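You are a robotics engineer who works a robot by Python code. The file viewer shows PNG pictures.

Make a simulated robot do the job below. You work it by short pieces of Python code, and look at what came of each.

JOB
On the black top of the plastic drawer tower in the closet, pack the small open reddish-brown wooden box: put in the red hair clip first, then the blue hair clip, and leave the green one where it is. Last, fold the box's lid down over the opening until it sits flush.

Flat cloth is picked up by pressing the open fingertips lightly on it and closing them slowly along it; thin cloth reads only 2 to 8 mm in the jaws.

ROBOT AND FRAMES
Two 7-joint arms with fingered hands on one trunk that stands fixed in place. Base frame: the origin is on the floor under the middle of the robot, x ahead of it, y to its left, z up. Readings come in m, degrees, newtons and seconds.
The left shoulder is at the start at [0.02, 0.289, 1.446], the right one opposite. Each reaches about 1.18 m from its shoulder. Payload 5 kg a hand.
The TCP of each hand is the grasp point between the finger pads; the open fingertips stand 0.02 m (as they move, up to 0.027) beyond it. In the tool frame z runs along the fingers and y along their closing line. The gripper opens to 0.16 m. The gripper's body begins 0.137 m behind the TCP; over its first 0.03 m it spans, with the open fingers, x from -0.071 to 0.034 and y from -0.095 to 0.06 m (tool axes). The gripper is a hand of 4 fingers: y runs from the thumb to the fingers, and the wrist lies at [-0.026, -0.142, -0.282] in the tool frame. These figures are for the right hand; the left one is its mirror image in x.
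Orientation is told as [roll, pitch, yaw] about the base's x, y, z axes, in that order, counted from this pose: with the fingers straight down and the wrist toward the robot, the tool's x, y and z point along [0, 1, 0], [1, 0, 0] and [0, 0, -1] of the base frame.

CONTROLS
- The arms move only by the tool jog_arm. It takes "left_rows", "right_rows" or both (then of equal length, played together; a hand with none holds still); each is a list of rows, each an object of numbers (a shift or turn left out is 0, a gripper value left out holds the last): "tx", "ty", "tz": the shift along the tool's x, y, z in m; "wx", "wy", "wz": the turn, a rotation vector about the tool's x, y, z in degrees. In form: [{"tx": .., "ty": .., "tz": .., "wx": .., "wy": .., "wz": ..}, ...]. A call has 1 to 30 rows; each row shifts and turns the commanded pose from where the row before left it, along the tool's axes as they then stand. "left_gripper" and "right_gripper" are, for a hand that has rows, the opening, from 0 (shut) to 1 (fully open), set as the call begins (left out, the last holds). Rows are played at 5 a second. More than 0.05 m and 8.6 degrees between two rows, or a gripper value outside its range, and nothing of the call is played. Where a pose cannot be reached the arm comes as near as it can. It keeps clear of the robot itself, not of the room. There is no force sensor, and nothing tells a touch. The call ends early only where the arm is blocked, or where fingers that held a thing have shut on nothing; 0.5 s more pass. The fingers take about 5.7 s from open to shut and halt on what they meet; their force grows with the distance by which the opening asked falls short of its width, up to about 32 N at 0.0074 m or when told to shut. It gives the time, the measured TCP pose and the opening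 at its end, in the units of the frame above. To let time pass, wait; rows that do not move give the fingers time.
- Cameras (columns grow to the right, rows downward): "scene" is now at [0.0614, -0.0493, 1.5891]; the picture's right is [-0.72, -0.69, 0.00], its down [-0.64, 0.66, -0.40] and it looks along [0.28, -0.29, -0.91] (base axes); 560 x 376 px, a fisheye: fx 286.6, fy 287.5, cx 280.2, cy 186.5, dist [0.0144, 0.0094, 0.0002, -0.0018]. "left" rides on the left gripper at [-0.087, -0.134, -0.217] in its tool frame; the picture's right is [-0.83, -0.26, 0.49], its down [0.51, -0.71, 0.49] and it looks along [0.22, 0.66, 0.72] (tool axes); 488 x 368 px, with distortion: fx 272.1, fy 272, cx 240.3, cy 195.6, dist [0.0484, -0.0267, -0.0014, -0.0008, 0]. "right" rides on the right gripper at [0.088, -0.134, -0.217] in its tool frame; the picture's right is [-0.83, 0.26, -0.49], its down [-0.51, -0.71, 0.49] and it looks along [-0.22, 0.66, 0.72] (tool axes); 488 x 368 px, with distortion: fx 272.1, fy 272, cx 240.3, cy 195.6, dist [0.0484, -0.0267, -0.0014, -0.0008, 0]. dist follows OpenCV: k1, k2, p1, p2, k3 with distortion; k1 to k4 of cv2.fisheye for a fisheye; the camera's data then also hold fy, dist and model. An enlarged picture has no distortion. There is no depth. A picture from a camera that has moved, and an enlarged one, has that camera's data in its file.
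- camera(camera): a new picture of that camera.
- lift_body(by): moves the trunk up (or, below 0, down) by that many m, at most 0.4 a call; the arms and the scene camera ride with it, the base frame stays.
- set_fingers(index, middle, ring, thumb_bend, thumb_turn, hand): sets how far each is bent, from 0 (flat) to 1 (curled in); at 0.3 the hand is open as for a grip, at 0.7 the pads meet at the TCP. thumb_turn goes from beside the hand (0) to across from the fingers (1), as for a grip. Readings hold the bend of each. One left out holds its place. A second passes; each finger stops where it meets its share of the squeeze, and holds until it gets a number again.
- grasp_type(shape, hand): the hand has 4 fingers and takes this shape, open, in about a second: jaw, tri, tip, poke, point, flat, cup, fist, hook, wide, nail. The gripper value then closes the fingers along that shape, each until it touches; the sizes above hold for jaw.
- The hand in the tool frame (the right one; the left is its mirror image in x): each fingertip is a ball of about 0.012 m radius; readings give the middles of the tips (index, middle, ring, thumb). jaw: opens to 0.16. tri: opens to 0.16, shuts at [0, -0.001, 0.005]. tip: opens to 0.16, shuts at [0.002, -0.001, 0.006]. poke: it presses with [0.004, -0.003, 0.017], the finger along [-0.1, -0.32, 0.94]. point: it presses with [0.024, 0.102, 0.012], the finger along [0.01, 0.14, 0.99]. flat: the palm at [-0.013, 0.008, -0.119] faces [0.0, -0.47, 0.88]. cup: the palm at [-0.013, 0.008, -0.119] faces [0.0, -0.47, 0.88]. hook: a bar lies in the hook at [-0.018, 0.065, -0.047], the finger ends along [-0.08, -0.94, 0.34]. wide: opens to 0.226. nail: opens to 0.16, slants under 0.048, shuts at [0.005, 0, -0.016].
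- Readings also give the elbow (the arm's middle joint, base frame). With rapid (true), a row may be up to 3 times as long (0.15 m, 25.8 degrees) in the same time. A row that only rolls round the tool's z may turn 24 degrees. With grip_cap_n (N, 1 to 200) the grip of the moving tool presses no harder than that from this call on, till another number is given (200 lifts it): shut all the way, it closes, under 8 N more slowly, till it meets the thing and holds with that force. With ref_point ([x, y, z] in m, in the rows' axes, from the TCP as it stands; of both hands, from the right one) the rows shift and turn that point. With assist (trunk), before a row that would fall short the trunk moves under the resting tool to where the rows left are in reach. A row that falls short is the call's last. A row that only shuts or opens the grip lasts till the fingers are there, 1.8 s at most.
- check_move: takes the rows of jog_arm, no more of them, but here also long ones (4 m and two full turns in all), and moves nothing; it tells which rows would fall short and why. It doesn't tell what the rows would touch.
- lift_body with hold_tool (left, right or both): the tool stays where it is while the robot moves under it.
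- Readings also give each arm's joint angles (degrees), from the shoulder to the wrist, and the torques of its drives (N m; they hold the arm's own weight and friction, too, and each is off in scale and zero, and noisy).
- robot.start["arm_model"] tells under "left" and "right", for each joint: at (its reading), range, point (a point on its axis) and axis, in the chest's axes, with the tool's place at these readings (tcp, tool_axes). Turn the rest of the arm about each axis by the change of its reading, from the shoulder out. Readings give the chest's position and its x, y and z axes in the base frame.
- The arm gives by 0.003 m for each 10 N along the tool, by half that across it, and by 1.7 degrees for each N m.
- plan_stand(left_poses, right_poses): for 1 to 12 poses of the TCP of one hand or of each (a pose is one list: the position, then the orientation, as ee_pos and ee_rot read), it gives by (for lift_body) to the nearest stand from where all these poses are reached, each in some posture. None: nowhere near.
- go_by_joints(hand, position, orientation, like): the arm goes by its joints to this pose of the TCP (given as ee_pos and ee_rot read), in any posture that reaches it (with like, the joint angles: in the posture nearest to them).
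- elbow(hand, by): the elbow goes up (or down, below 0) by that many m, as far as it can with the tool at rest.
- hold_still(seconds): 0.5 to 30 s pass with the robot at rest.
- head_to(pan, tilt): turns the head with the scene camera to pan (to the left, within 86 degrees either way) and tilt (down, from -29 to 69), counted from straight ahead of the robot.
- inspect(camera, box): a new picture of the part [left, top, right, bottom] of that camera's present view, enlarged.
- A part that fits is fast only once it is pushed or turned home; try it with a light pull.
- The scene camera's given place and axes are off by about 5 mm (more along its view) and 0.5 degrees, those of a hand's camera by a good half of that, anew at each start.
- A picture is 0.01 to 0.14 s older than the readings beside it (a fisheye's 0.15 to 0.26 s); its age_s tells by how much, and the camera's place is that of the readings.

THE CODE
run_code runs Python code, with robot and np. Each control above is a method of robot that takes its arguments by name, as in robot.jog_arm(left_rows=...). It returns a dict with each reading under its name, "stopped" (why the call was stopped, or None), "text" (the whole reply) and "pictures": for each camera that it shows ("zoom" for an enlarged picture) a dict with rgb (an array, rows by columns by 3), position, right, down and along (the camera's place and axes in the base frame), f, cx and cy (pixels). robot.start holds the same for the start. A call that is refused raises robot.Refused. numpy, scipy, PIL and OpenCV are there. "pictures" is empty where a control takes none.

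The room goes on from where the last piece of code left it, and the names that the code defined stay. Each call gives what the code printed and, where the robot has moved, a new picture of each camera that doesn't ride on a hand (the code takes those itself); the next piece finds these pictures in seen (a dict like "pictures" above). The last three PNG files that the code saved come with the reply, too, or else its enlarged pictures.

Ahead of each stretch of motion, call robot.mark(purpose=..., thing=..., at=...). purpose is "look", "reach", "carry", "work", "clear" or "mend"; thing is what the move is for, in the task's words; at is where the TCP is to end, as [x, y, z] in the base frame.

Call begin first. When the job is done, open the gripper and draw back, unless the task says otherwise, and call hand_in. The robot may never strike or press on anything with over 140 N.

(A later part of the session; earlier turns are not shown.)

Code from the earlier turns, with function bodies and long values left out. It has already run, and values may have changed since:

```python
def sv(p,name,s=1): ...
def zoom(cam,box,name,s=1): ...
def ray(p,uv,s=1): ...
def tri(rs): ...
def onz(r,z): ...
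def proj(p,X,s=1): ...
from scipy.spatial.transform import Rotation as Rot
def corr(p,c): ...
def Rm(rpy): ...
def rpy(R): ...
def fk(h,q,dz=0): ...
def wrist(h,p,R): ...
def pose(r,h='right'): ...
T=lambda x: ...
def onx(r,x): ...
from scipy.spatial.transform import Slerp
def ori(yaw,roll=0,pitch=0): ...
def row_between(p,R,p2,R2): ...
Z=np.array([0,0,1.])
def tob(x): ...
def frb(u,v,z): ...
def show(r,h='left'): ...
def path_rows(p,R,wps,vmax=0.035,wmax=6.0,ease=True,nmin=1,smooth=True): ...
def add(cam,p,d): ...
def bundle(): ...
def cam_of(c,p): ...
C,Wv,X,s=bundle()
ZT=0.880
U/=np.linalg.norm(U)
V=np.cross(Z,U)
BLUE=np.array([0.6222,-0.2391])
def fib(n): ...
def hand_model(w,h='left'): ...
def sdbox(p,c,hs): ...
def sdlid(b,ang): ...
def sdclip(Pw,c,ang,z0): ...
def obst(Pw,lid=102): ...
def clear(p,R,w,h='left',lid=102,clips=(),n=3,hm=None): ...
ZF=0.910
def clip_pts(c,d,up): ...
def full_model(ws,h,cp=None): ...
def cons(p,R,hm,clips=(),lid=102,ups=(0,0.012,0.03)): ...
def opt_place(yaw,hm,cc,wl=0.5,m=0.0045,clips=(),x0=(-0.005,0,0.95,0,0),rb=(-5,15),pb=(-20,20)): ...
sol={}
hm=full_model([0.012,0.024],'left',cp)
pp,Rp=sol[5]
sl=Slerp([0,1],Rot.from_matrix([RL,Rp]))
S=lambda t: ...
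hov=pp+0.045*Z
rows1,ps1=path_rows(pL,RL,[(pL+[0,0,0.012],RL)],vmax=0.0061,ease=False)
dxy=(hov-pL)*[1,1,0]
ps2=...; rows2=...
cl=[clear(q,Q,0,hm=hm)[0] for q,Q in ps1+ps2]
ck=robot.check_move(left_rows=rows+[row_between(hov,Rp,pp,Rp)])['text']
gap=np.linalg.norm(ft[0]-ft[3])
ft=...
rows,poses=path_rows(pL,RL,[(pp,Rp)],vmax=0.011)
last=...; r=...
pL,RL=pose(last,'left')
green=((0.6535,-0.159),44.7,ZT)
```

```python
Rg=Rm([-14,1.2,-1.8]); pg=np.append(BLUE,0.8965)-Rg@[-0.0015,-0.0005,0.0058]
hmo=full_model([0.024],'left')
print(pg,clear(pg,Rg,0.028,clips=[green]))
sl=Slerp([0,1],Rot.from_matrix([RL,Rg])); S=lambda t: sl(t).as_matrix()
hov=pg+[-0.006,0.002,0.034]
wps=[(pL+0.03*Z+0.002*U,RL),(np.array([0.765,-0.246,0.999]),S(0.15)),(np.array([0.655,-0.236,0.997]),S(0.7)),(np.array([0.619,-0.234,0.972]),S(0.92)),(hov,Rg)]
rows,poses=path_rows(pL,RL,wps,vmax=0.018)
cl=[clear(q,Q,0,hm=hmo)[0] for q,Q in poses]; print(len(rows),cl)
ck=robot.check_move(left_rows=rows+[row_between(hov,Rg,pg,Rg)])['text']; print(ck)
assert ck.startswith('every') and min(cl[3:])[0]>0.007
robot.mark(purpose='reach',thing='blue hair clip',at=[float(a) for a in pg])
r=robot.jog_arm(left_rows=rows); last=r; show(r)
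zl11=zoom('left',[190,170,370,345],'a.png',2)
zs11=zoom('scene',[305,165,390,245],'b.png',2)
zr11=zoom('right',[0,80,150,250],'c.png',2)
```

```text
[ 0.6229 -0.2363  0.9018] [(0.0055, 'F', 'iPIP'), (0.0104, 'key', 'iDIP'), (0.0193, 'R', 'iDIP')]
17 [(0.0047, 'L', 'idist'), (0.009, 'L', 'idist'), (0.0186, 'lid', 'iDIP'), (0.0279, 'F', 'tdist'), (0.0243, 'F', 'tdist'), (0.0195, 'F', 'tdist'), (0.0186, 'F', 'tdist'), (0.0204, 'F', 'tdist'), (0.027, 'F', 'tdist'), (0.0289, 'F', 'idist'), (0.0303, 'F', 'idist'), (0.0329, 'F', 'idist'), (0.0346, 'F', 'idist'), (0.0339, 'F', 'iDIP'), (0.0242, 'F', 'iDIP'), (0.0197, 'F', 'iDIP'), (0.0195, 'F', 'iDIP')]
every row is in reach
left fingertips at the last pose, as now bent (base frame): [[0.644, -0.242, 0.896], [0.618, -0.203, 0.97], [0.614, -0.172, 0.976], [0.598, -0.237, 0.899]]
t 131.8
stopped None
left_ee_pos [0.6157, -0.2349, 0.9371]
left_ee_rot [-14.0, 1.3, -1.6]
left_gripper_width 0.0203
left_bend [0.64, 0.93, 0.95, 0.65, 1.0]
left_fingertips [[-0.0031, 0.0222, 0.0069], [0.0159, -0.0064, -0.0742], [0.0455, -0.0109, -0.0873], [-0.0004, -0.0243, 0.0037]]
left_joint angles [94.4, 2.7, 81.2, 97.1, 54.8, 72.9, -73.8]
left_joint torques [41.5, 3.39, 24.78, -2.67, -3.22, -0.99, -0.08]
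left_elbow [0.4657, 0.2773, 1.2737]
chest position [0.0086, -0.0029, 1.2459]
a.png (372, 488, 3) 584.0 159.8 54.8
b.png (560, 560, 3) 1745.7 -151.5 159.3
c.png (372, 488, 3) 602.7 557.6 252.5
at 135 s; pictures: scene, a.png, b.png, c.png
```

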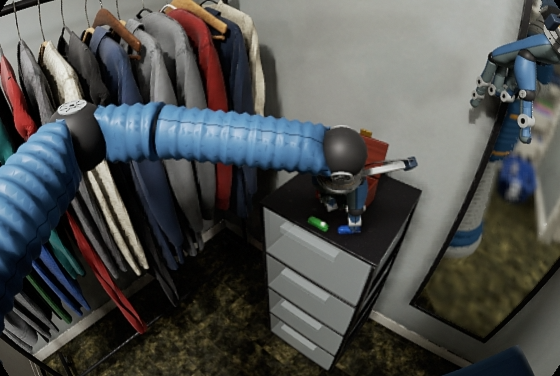

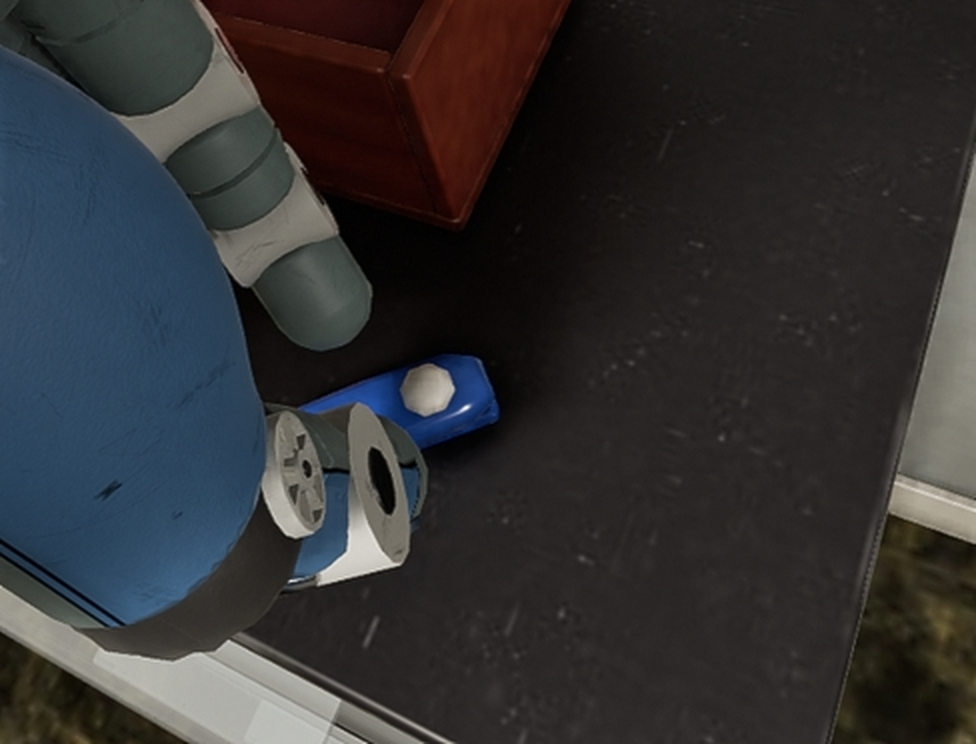

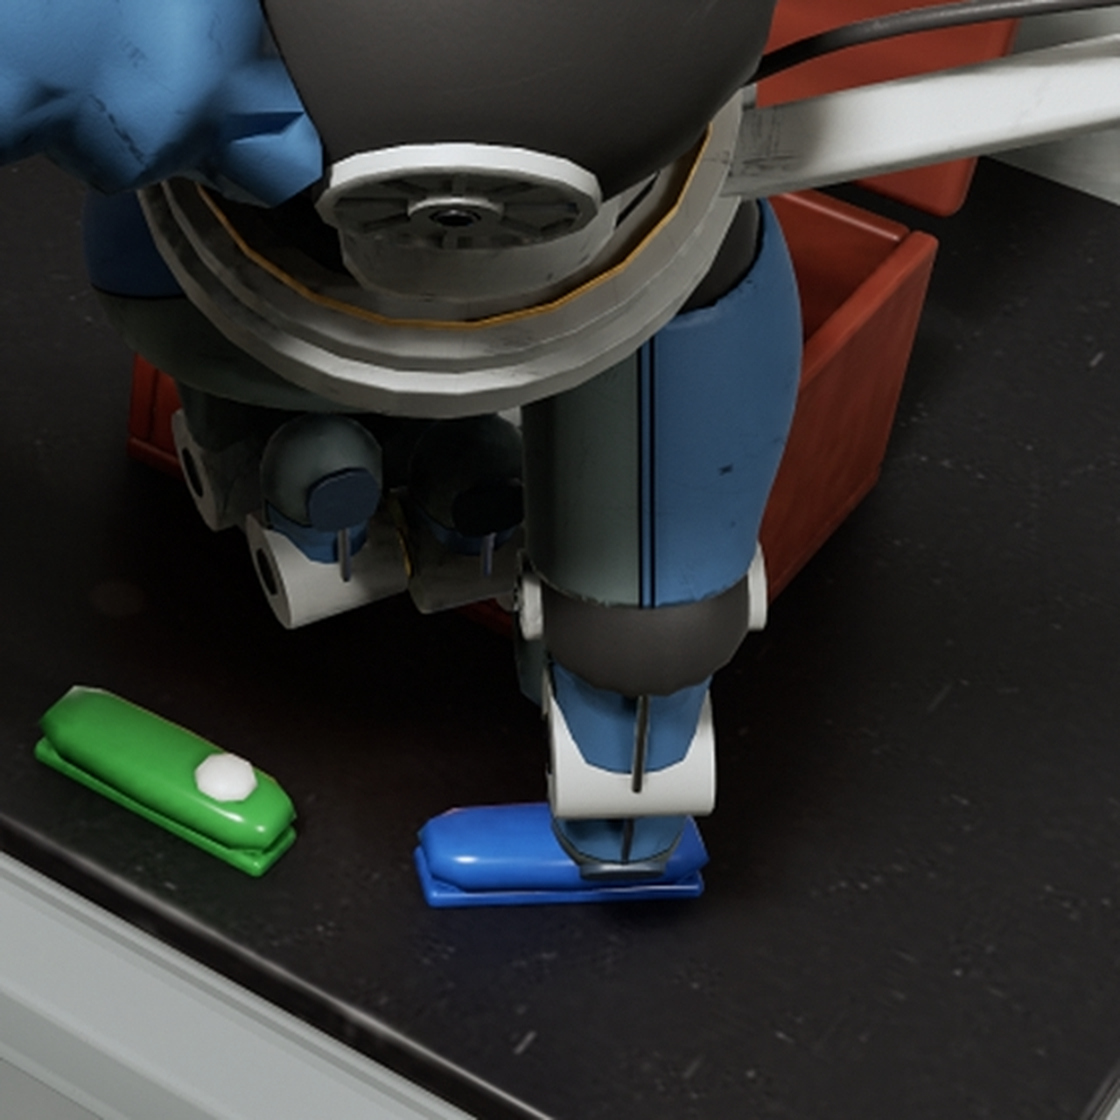

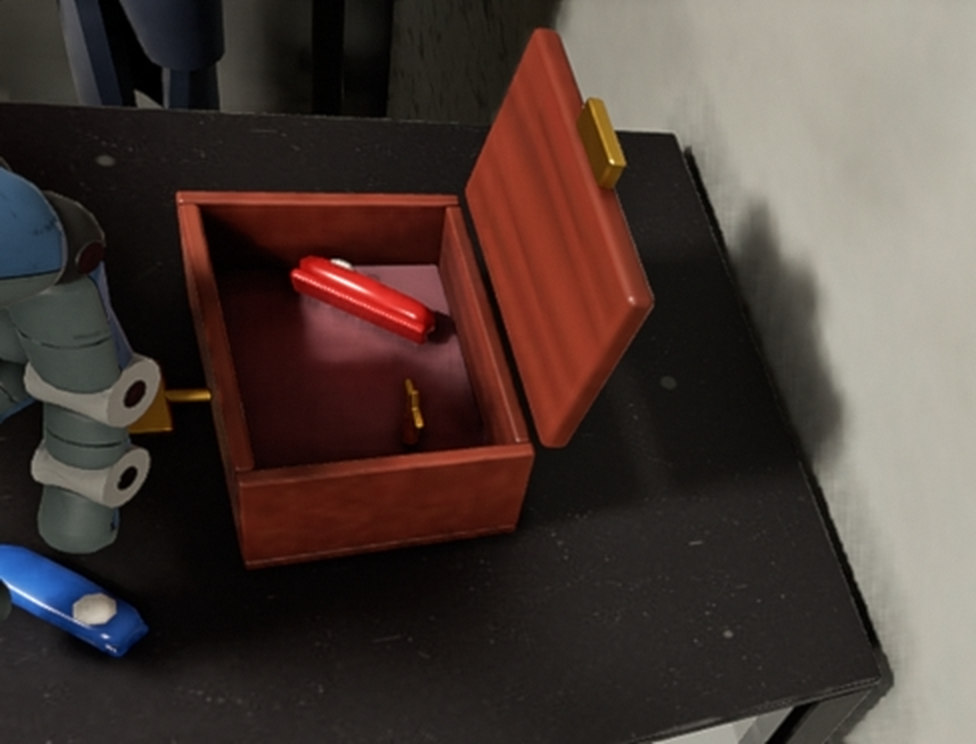

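```python
pL,RL=pose(last,'left')
ql,qs,qr=cam_of('left',zl11),cam_of('scene',zs11),cam_of('right',zr11)
print('pearl',onz(ray(ql,(428,389),2),0.8973),onz(ray(qr,(95,609),2),0.8973),X['bluepearl'])
print('botFR',onz(ray(ql,(459,226),2),0.883),X['botFR'])
print('itip',tri([ray(ql,(322,298),2),ray(qr,(78,517),2)]),pL+RL@last['left_fingertips'][0])
print('edge',[onz(ray(qs,uv,2),0.882) for uv in ((432,900),(700,891))])
e1,e2=[onz(ray(qr,uv,2),0.921) for uv in ((298,272),(432,325))]; print(tob(e1),tob(e2))
red_in=(((e1+e2)/2)[:2],np.degrees(np.arctan2(*(e1-e2)[[1,0]])),ZF+0.003); print(red_in)
cc=Rg.T@(np.append(BLUE,ZT+0.0075)-pg); cdB=Rg.T@[0.031,1,0]; cp=clip_pts(cc,cdB,Rg.T@Z); print(cc)
hm=full_model([0.015,0.024],'left',cp)
solB={}
for y2 in (-10,0,5,10):
    p2,R2=opt_place(y2,hm,cc,m=0.005,rb=(-14,-2),pb=(-10,8),x0=(0,0,0.95,-8,0),wl=-0.2,clips=[red_in]); b=tob(p2+R2@cc); solB[y2]=(p2,R2)
    ck=robot.check_move(left_rows=[row_between(pL,RL,p2,R2)])['text'].split('\n')[0]
    print(y2,p2,rpy(R2).round(1),b,'drop %.4f'%(b[2]-0.0075-ZF),clear(p2,R2,0,hm=hm,n=5,clips=[red_in]),ck[:120])
```

```text
pearl [ 0.6207 -0.2531  0.8973] [ 0.6212 -0.2539  0.8973] [ 0.6214 -0.2537  0.8973]
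botFR [ 0.6697 -0.2784  0.883 ] [ 0.6678 -0.2788  0.8832]
itip (array([ 0.6376, -0.2385,  0.9309]), [0.0009, 0.0009]) [ 0.6376 -0.2402  0.9307]
edge [array([ 0.6164, -0.2103,  0.882 ]), array([ 0.6136, -0.2681,  0.882 ])]
[-0.0561 -0.0136  0.921 ] [-0.0226  0.0356  0.921 ]
(array([ 0.7954, -0.2443]), np.float64(100.67315385920953), 0.913)
[ 0.0007 -0.0003  0.0145]
-10 [ 0.7673 -0.2549  0.9506] [ -4.7  -1.5 -10. ] [-0.0116 -0.0009  0.9361] drop 0.0186 [(0.005, 'B', 'iDIP'), (0.005, 'F', 'tdist'), (0.005, 'star', 'clip'), (0.0055, 'clip0', 'idist'), (0.0081, 'lid', 'iPIP')] every row is in reach
0 [ 0.7682 -0.2685  0.949 ] [-2.  -8.6  0. ] [-0.0045  0.0101  0.9346] drop 0.0171 [(0.005, 'B', 'idist'), (0.005, 'F', 'tIP'), (0.005, 'star', 'clip'), (0.0065, 'lid', 'iDIP'), (0.0066, 'clip0', 'idist')] every row is in reach
5 [ 0.7665 -0.2605  0.948 ] [-2.  -3.4  5. ] [-0.008   0.0023  0.9335] drop 0.0160 [(0.0035, 'clip0', 'idist'), (0.005, 'B', 'iDIP'), (0.005, 'F', 'tIP'), (0.005, 'star', 'clip'), (0.0115, 'lid', 'iPIP')] every row is in reach
10 [ 0.7641 -0.2669  0.9454] [-2.  -7.5 10. ] [-0.0027  0.0057  0.9309] drop 0.0134 [(0.003, 'clip0', 'idist'), (0.005, 'B', 'iDIP'), (0.005, 'F', 'tIP'), (0.005, 'star', 'clip'), (0.0121, 'R', 'tIP')] every row is in reach
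at 140 s; pictures: scene
```

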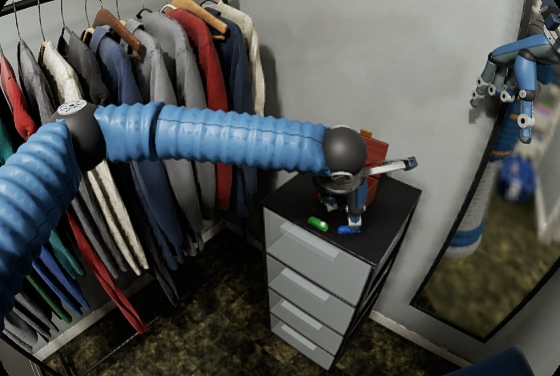

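```python
BLUE=np.array([0.6218,-0.2388])
Rg=Rm([-14,1.0,-2.0]); pg=np.append(BLUE,0.8958)-Rg@[-0.0015,0.0,0.0058]
rows,poses=path_rows(pL,RL,[(pg+0.018*Z,Rg),(pg,Rg)],vmax=0.009)
print(pg,len(rows),min(clear(q,Q,0.029)[0] for q,Q in poses))
r=robot.jog_arm(left_rows=rows,left_gripper=0.16); last=r; show(r)
pL,RL=pose(last,'left'); print([pL+RL@t for t in r['left_fingertips']])
zl12=zoom('left',[190,130,370,330],'a.png',2)
zs12=zoom('scene',[325,205,370,245],'b.png',2)
zr12=zoom('right',[0,140,80,250],'c.png',2)
```

```text
[ 0.622  -0.2359  0.9011] 7 (0.0062, 'F', 'iPIP')
t 143.4
stopped None
left_ee_pos [0.6222, -0.2358, 0.9013]
left_ee_rot [-14.3, 1.1, -2.1]
left_gripper_width 0.0264
left_bend [0.63, 0.93, 0.95, 0.63, 1.0]
left_fingertips [[-0.0027, 0.0239, 0.0058], [0.0159, -0.0064, -0.0742], [0.0455, -0.0109, -0.0873], [0.0007, -0.0259, 0.0036]]
left_joint angles [91.3, 2.7, 79.7, 95.9, 51.2, 71.0, -73.8]
left_joint torques [41.54, 2.74, 23.9, -0.95, -3.27, -0.99, -0.09]
left_elbow [0.469, 0.2751, 1.248]
chest position [0.0084, -0.0036, 1.2446]
[array([ 0.6458, -0.2407,  0.8959]), array([ 0.6183, -0.2019,  0.9694]), array([ 0.6151, -0.1698,  0.9749]), array([ 0.5962, -0.2351,  0.8981])]
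a.png (372, 488, 3) 510.0 170.4 122.4
b.png (560, 560, 3) 2089.0 -227.5 -10.5
c.png (372, 488, 3) 935.4 865.5 187.6
at 146 s; pictures: scene, a.png, b.png, c.png
```

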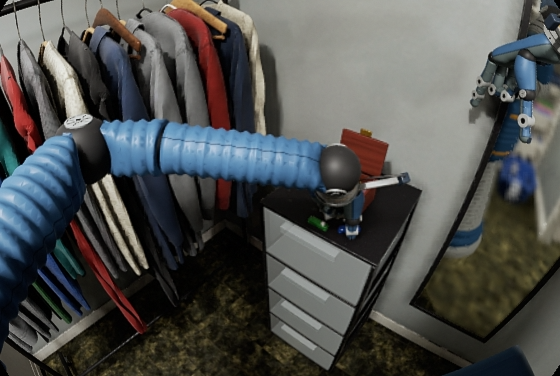

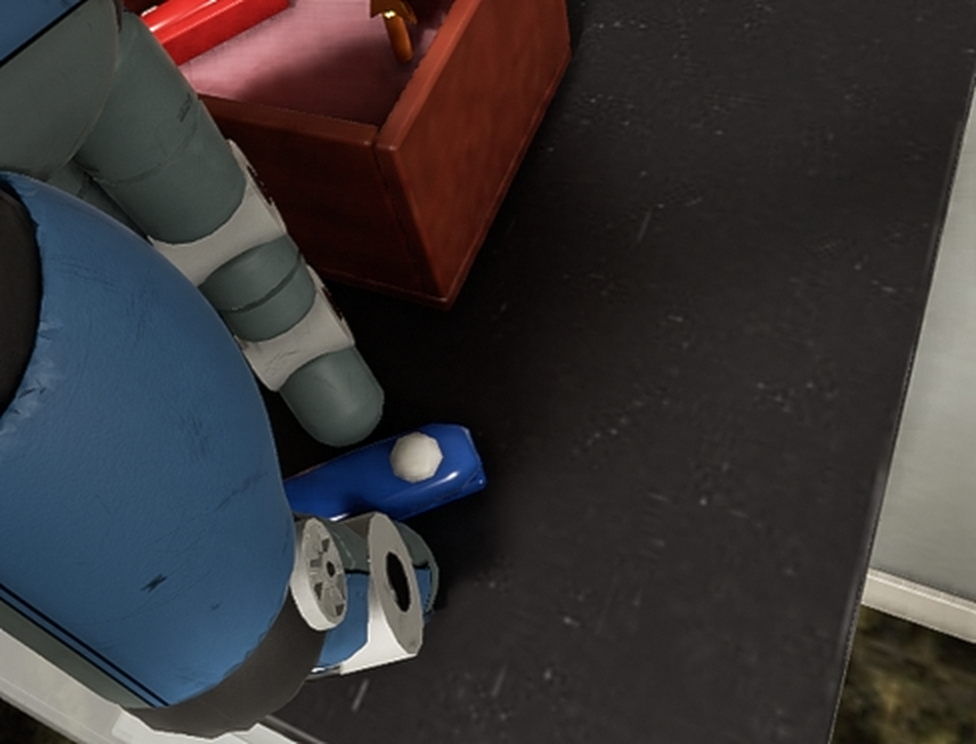

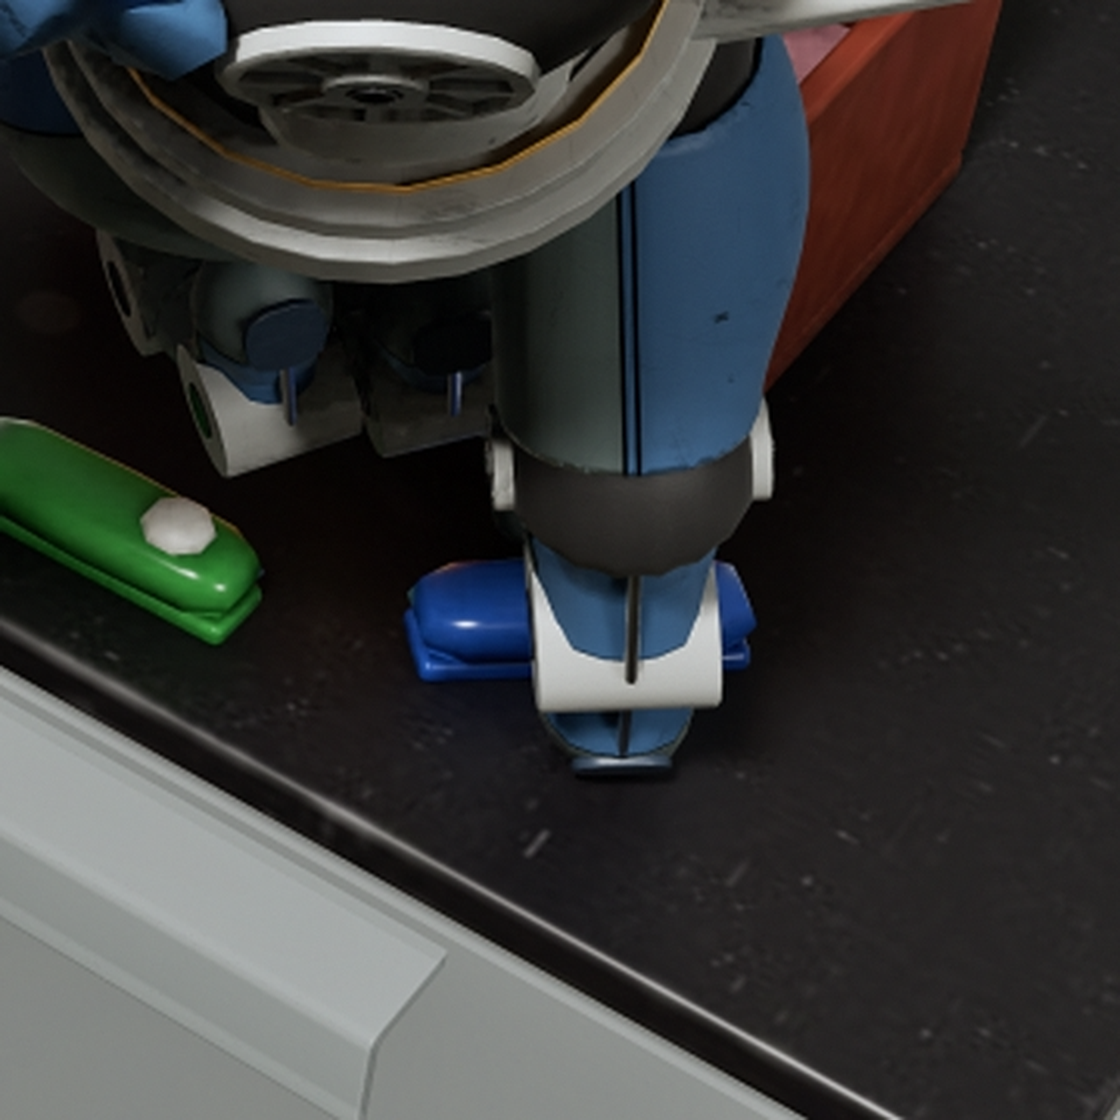

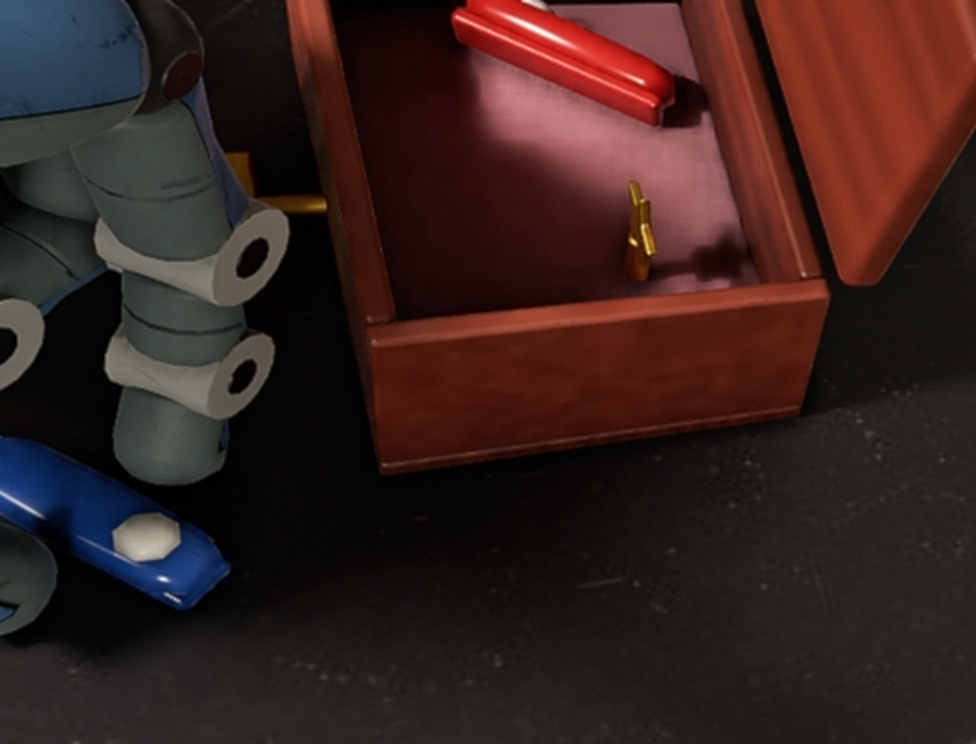

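```python
pp,Rp=opt_place(10,hm,cc,m=0.0055,rb=(-8,-2),pb=(-10,8),x0=(-0.004,0.004,0.95,-2,-7),wl=0.1,clips=[red_in]); b=tob(pp+Rp@cc)
print(pp,rpy(Rp).round(1),b,clear(pp,Rp,0,hm=hm,n=5,clips=[red_in]))
if b[0]<-0.012: pp,Rp=solB[10]; pp=pp-0.003*U+0.001*Z; print(pp,clear(pp,Rp,0,hm=hm,n=5,clips=[red_in]))
sl=Slerp([0,1],Rot.from_matrix([RL,Rp])); S=lambda t: sl(t).as_matrix()
p1=pL-0.001*Z; p2=p1+[-0.001,0,0.012]
rows0=[row_between(pL,RL,p1,RL)]+[dict(tz=0.0)]*7
rows1,ps1=path_rows(p1,RL,[(p2,RL)],vmax=0.0065,ease=False)
hov=pp+0.034*Z
rows2,ps2=path_rows(p2,RL,[(np.array([0.617,-0.236,0.955]),S(0.1)),(np.array([0.648,-0.241,0.995]),S(0.4)),(np.array([0.735,-0.258,0.998]),S(0.85)),(hov,Rp)],vmax=0.02)
cl=[clear(q,Q,0,hm=hm)[0] for q,Q in ps1+ps2]; print(len(rows2),sorted(cl)[:4])
ck=robot.check_move(left_rows=rows0[:1]+rows1+rows2+[row_between(hov,Rp,pp,Rp)])['text']; print(ck)
assert ck.startswith('every') and min(cl)[0]>0.007
def gapof(r): ft=np.array(r['left_fingertips']); return float(np.linalg.norm(ft[0]-ft[3]))
r=robot.jog_arm(left_rows=rows0,left_gripper=0.0,grip_cap_n=3); last=r; show(r); g0=gapof(r); print('gap',g0)
if 0.036<g0<0.045:
    robot.mark(purpose='carry',thing='blue hair clip',at=[float(a) for a in pp])
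    r=robot.jog_arm(left_rows=rows1); last=r; g1=gapof(r); print('gap',g1,r['t'])
    if g1>g0-0.0012 and not r['stopped']:
        r=robot.jog_arm(left_rows=rows2); last=r; show(r); print('gap',gapof(r))
zl13=zoom('left',[170,150,400,368],'a.png',2)
zr13=zoom('right',[0,80,150,250],'c.png',2)
```

```text
[ 0.7731 -0.263   0.9457] [ -8. -10.  10.] [-0.0115  0.0109  0.9314] [(0.0035, 'clip0', 'idist'), (0.0055, 'F', 'tIP'), (0.0061, 'B', 'iDIP'), (0.0069, 'star', 'tdist'), (0.0116, 'L', 'iDIP')]
14 [(0.0086, 'F', 'iPIP'), (0.0091, 'B', 'clip'), (0.0111, 'F', 'iPIP'), (0.013, 'star', 'clip')]
every row is in reach
left fingertips at the last pose, as now bent (base frame): [[0.799, -0.262, 0.942], [0.751, -0.241, 1.012], [0.739, -0.212, 1.021], [0.748, -0.268, 0.936]]
t 150.1
stopped None
left_ee_pos [0.6224, -0.2358, 0.9012]
left_ee_rot [-14.3, 1.1, -2.1]
left_gripper_width 0.0135
left_bend [0.66, 0.97, 0.98, 0.66, 1.0]
left_fingertips [[-0.0027, 0.0177, 0.0074], [0.0153, -0.0051, -0.0823], [0.0442, -0.0091, -0.0945], [0.0005, -0.0224, 0.0034]]
left_joint angles [91.3, 2.6, 79.6, 95.8, 51.2, 70.9, -73.8]
left_joint torques [38.93, 3.23, 22.23, -0.75, -2.69, -0.71, -0.3]
left_elbow [0.469, 0.2751, 1.248]
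chest position [0.0081, -0.0035, 1.2446]
gap 0.040425858061394315
gap 0.040425858061394315 151.4
t 155.1
stopped None
left_ee_pos [0.7742, -0.2623, 0.978]
left_ee_rot [-7.8, -10.0, 10.2]
left_gripper_width 0.0135
left_bend [0.66, 0.97, 0.98, 0.66, 1.0]
left_fingertips [[-0.0027, 0.0177, 0.0074], [0.0153, -0.0051, -0.0823], [0.0442, -0.0091, -0.0945], [0.0005, -0.0224, 0.0034]]
left_joint angles [97.3, -11.9, 77.9, 67.5, 53.0, 75.4, -79.3]
left_joint torques [46.86, 5.41, 19.57, -5.19, -3.96, -0.45, 0.01]
left_elbow [0.449, 0.1636, 1.2931]
chest position [0.0089, -0.0049, 1.2439]
gap 0.040425858061394315
a.png (372, 488, 3) 469.6 168.1 78.4
c.png (372, 488, 3) 602.7 557.6 252.5
at 157 s; pictures: scene, a.png, c.png
```

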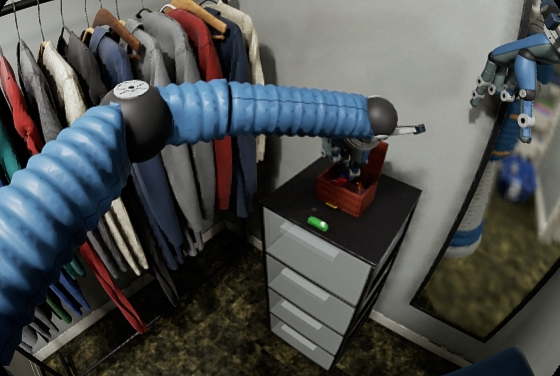

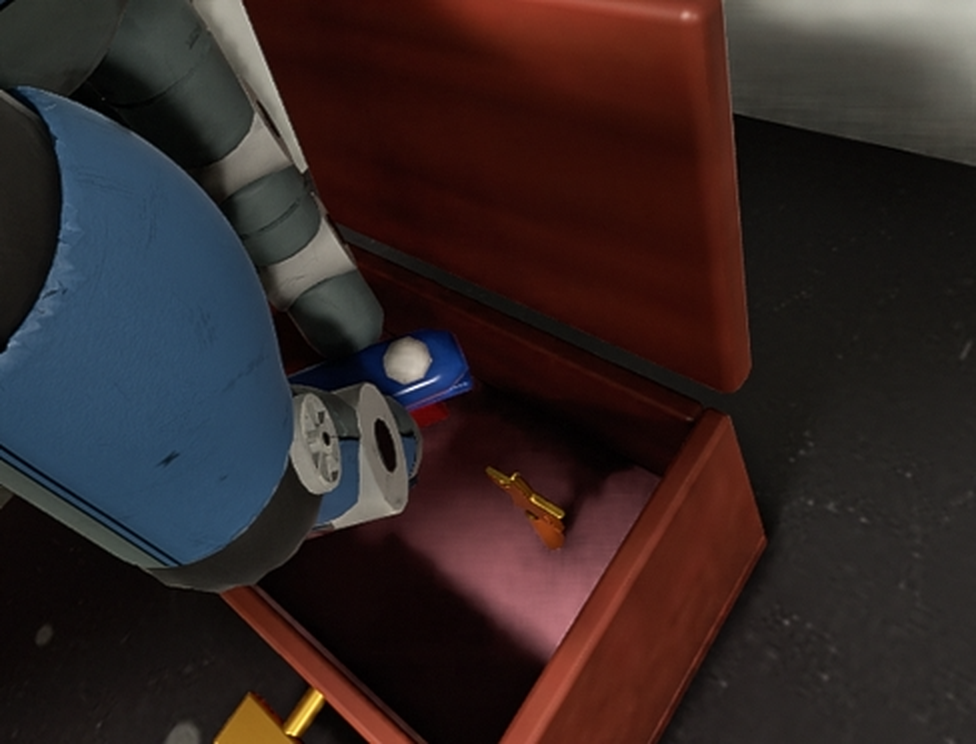

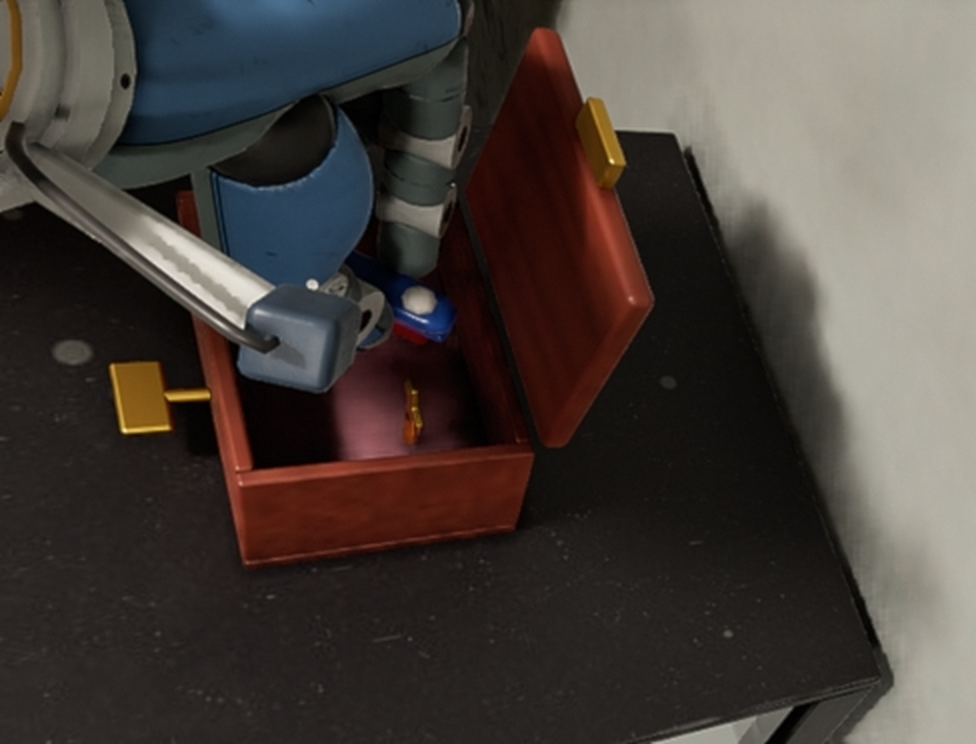

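```python
pL,RL=pose(last,'left'); pp2=pp+0.0015*U
rows,poses=path_rows(pL,RL,[(pp2,Rp)],vmax=0.011)
r=robot.jog_arm(left_rows=rows); last=r; show(r)
if np.linalg.norm(np.array(r['left_ee_pos'])-pp2)<0.006:
    robot.mark(purpose='clear',thing='blue hair clip',at=[float(a) for a in pp2+0.055*Z])
    r=robot.jog_arm(left_rows=[dict(tz=0.0)]*3,left_gripper=0.145); last=r; show(r)
zl13=zoom('left',[170,150,400,368],'a.png',2)
zr13=zoom('right',[0,80,150,250],'c.png',2)
```

```text
t 160.2
stopped None
left_ee_pos [0.77, -0.2655, 0.9441]
left_ee_rot [-8.3, -10.0, 9.6]
left_gripper_width 0.0135
left_bend [0.66, 0.97, 0.98, 0.66, 1.0]
left_fingertips [[-0.0027, 0.0177, 0.0074], [0.0153, -0.0051, -0.0823], [0.0442, -0.0091, -0.0945], [0.0005, -0.0224, 0.0034]]
left_joint angles [95.3, -12.1, 76.0, 67.7, 51.3, 73.7, -77.2]
left_joint torques [45.75, 5.37, 19.97, -5.22, -3.95, -0.48, 0.01]
left_elbow [0.4497, 0.1619, 1.2779]
chest position [0.0089, -0.0049, 1.2439]
t 161.9
stopped None
left_ee_pos [0.7702, -0.2652, 0.9442]
left_ee_rot [-8.3, -10.0, 9.6]
left_gripper_width 0.0224
left_bend [0.63, 0.93, 0.95, 0.64, 1.0]
left_fingertips [[-0.0018, 0.0238, 0.0065], [0.0152, -0.0063, -0.0752], [0.0451, -0.0114, -0.0872], [0.0004, -0.0256, 0.0042]]
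left_joint angles [95.3, -12.1, 76.0, 67.7, 51.3, 73.7, -77.2]
left_joint torques [46.56, 4.66, 19.96, -5.23, -3.83, -0.31, -0.06]
left_elbow [0.4481, 0.1649, 1.2767]
chest position [0.0089, -0.0049, 1.2439]
a.png (372, 488, 3) 469.6 168.1 78.4
c.png (372, 488, 3) 602.7 557.6 252.5
at 164 s; pictures: scene, a.png, c.png
```

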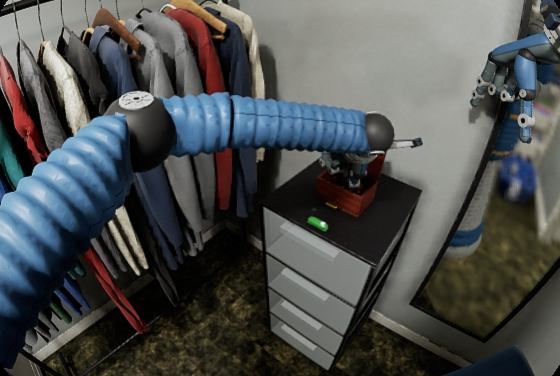

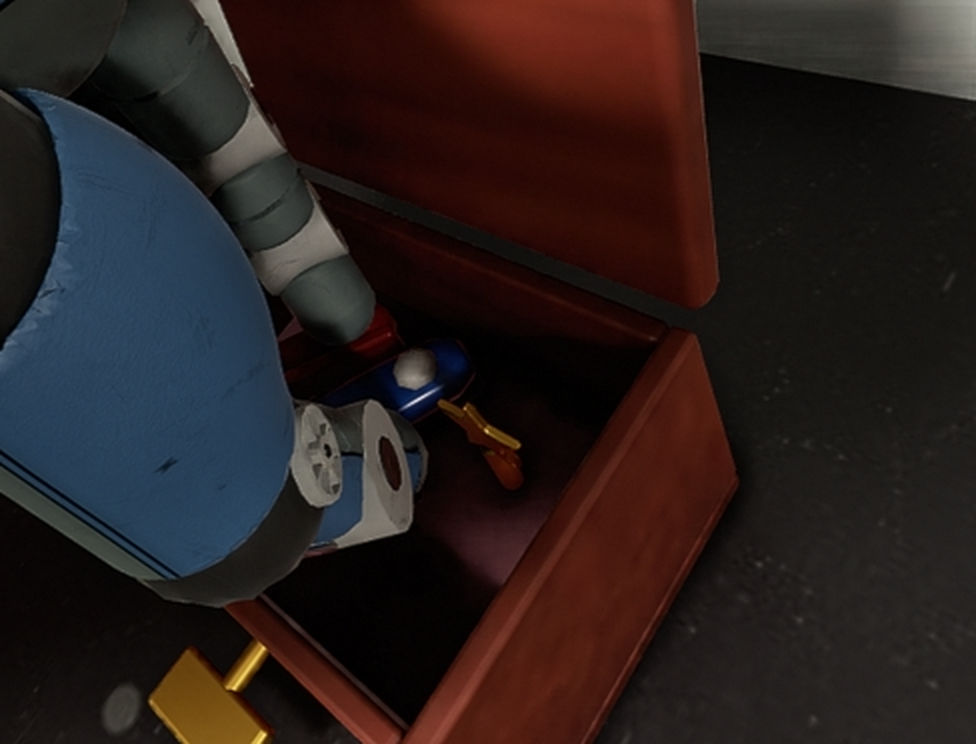

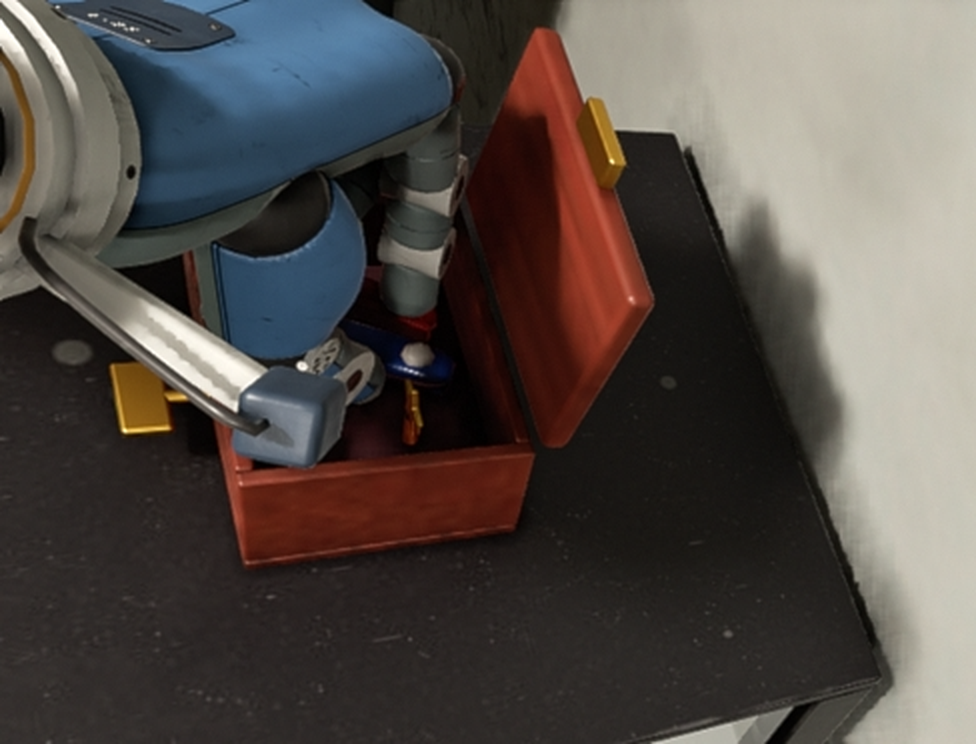

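```python
HV,HZ=0.0575,0.955
def sdlid(b,ang):
    a=np.radians(ang); e=np.array([0,-np.cos(a),np.sin(a)]); n=np.array([0,np.sin(a),np.cos(a)])
    d=b-[0,HV,HZ]; l=np.stack([d[:,0],d@e,d@n],1)
    return np.minimum(sdbox(l,[0,.0575,.0035],[.075,.055,.0035]),sdbox(l,[0,.121,.0035],[.018,.009,.003]))
YAW=np.degrees(np.arctan2(V[1],V[0])); IT=np.array(last['left_fingertips'][0]); TT=np.array(last['left_fingertips'][3])
def lidpose(al,pitch,rho=0.104,n=0.019):
    a=np.radians(al); R=Rm([0,pitch,YAW])
    c=frb(0.0,HV-rho*np.cos(a)+n*np.sin(a),HZ+rho*np.sin(a)+n*np.cos(a))
    return c-R@IT,R
hmo=full_model([0.025],'left')
pL,RL=pose(last,'left')
pc,Rc=lidpose(100.3,-14,0.105,0.0245); print(pc,tob(pc),clear(pc,Rc,0,hm=hmo,lid=100.3))
sl=Slerp([0,1],Rot.from_matrix([RL,Rc])); S=lambda t: sl(t).as_matrix()
wps=[(pL+0.035*Z,RL),(frb(-0.004,-0.004,1.03),S(0.3)),(frb(-0.002,0.012,1.10),S(0.75)),(frb(-0.002,0.066,1.114),Rc),(pc+0.028*Z+0.003*V,Rc),(pc,Rc)]
rows,poses=path_rows(pL,RL,wps,vmax=0.016)
cl=[clear(q,Q,0,hm=hmo,lid=100.3)[0] for q,Q in poses]; print(len(rows),cl)
ck=robot.check_move(left_rows=rows)['text']; print(ck)
def pit(al): return np.interp(al,[0,103],[-53,-14])
for al in (100,80,60,40,20,10,5,0):
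    q,Q=lidpose(al,pit(al),0.105); pts,lab=hmo; Pw=pts[:,:3]@Q.T+q; d=sdlid(tob(Pw),al)-pts[:,3]
    print(al,tob(q),tob(q+Q@TT),{l:round(float(d[lab==l].min()),4) for l in ('idist','iDIP','tdist','tIP','mid')},clear(q,Q,0,hm=hmo,lid=None,n=2),robot.check_move(left_rows=[row_between(pL,RL,q,Q)])['text'][:22])
```

```text
[ 0.8144 -0.3167  1.0545] [-0.0018  0.0757  1.0545] [(0.0057, 'lid', 'idist'), (0.0748, 'B', 'tdist'), (0.087, 'star', 'tdist')]
20 [(0.0053, 'F', 'tIP'), (0.0055, 'star', 'tdist'), (0.0106, 'star', 'tdist'), (0.0195, 'lid', 'iDIP'), (0.0249, 'lid', 'iDIP'), (0.0303, 'lid', 'iDIP'), (0.0325, 'lid', 'iDIP'), (0.0334, 'lid', 'iDIP'), (0.0334, 'lid', 'iDIP'), (0.0365, 'lid', 'iDIP'), (0.0368, 'lid', 'idist'), (0.0315, 'lid', 'idist'), (0.022, 'lid', 'idist'), (0.018, 'lid', 'idist'), (0.0205, 'lid', 'idist'), (0.0137, 'lid', 'idist'), (0.005, 'lid', 'idist'), (0.006, 'lid', 'idist'), (0.0062, 'lid', 'idist'), (0.0057, 'lid', 'idist')]
every row is in reach
left fingertips at the last pose, as now bent (base frame): [[0.831, -0.336, 1.055], [0.81, -0.29, 1.127], [0.824, -0.263, 1.138], [0.798, -0.3, 1.045]]
100 [-0.0018  0.0698  1.0552] [-0.0022  0.0462  1.0444] {'idist': 0.0002, 'iDIP': 0.007, 'tdist': 0.012, 'tIP': 0.0406, 'mid': 0.0136} [(0.075, 'B', 'tdist'), (0.0854, 'star', 'tdist')] every row is in reach

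80 [-0.0018  0.0335  1.0585] [-0.0022  0.0115  1.0448] {'idist': 0.0004, 'iDIP': 0.0127, 'tdist': 0.0151, 'tIP': 0.0392, 'mid': 0.0159} [(0.0815, 'star', 'tdist'), (0.0823, 'B', 'tdist')] every row is in reach

60 [-0.0018 -0.0024  1.049 ] [-0.0022 -0.0224  1.0325] {'idist': 0.0005, 'iDIP': 0.0177, 'tdist': 0.016, 'tIP': 0.0344, 'mid': 0.0192} [(0.0678, 'F', 'tdist'), (0.0762, 'star', 'tdist')] every row is in reach

40 [-0.0018 -0.0335  1.0276] [-0.0022 -0.0511  1.0085] {'idist': 0.0006, 'iDIP': 0.0223, 'tdist': 0.0149, 'tIP': 0.0304, 'mid': 0.0227} [(0.0395, 'F', 'tdist'), (0.0704, 'L', 'tdist')] every row is in reach

20 [-0.0018 -0.056   0.9964] [-0.0022 -0.071   0.9752] {'idist': 0.0007, 'iDIP': 0.0256, 'tdist': 0.0115, 'tIP': 0.0286, 'mid': 0.0273} [(0.0107, 'F', 'tdist'), (0.0493, 'key', 'tdist')] every row is in reach

10 [-0.0018 -0.0631  0.9782] [-0.0022 -0.0766  0.956 ] {'idist': 0.0007, 'iDIP': 0.0268, 'tdist': 0.0089, 'tIP': 0.0288, 'mid': 0.03} [(0.0058, 'F', 'tdist'), (0.0302, 'key', 'tdist')] every row is in reach

5 [-0.0018 -0.0654  0.9686] [-0.0022 -0.0783  0.9461] {'idist': 0.0007, 'iDIP': 0.0272, 'tdist': 0.0077, 'tIP': 0.0292, 'mid': 0.0314} [(0.0075, 'F', 'tdist'), (0.0202, 'key', 'tdist')] every row is in reach

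0 [-0.0018 -0.067   0.9589] [-0.0022 -0.0791  0.9359] {'idist': 0.0007, 'iDIP': 0.0276, 'tdist': 0.0065, 'tIP': 0.0298, 'mid': 0.0329} [(0.0077, 'F', 'idist'), (0.0101, 'key', 'tdist')] every row is in reach
at 169 s; pictures: scene
```

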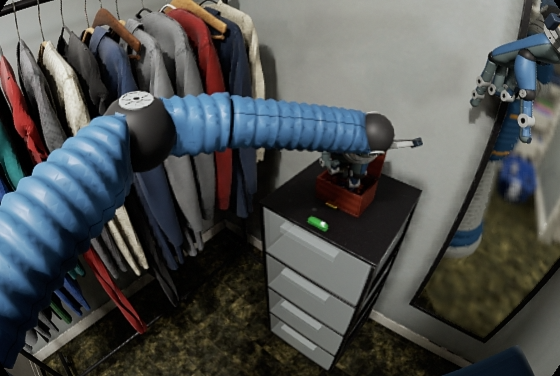

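```python
wps=[(pL+0.035*Z-0.002*U,RL),(frb(-0.004,-0.004,1.03),S(0.3)),(frb(-0.002,0.012,1.10),S(0.75)),(frb(-0.002,0.068,1.114),Rc),(pc+0.03*Z+0.005*V,Rc),(pc,Rc)]
rows,poses=path_rows(pL,RL,wps,vmax=0.016)
robot.mark(purpose='reach',thing="box's lid",at=[float(a) for a in pc])
r=robot.jog_arm(left_rows=rows); last=r; show(r)
zl14=zoom('left',[170,150,420,368],'a.png',2)
zs14=zoom('scene',[305,105,410,235],'b.png',2)
zr14=zoom('right',[0,60,170,230],'c.png',2)
```

```text
t 174.5
stopped None
left_ee_pos [0.814, -0.3168, 1.0557]
left_ee_rot [0.1, -14.0, -45.1]
left_gripper_width 0.0219
left_bend [0.63, 0.93, 0.95, 0.64, 1.0]
left_fingertips [[-0.0018, 0.0238, 0.0065], [0.0161, -0.0061, -0.0737], [0.0451, -0.0114, -0.0872], [0.0004, -0.0256, 0.0042]]
left_joint angles [96.3, -6.7, 87.3, 56.1, 76.4, 42.6, -153.4]
left_joint torques [51.25, 5.4, 21.92, -3.45, -1.04, -4.49, 0.04]
left_elbow [0.4592, 0.2033, 1.2909]
chest position [0.0078, -0.0038, 1.2457]
a.png (372, 488, 3) 469.6 151.4 78.4
b.png (560, 560, 3) 1133.3 -51.8 353.2
c.png (372, 488, 3) 603.3 558.1 296.3
at 177 s; pictures: scene, a.png, b.png, c.png
```

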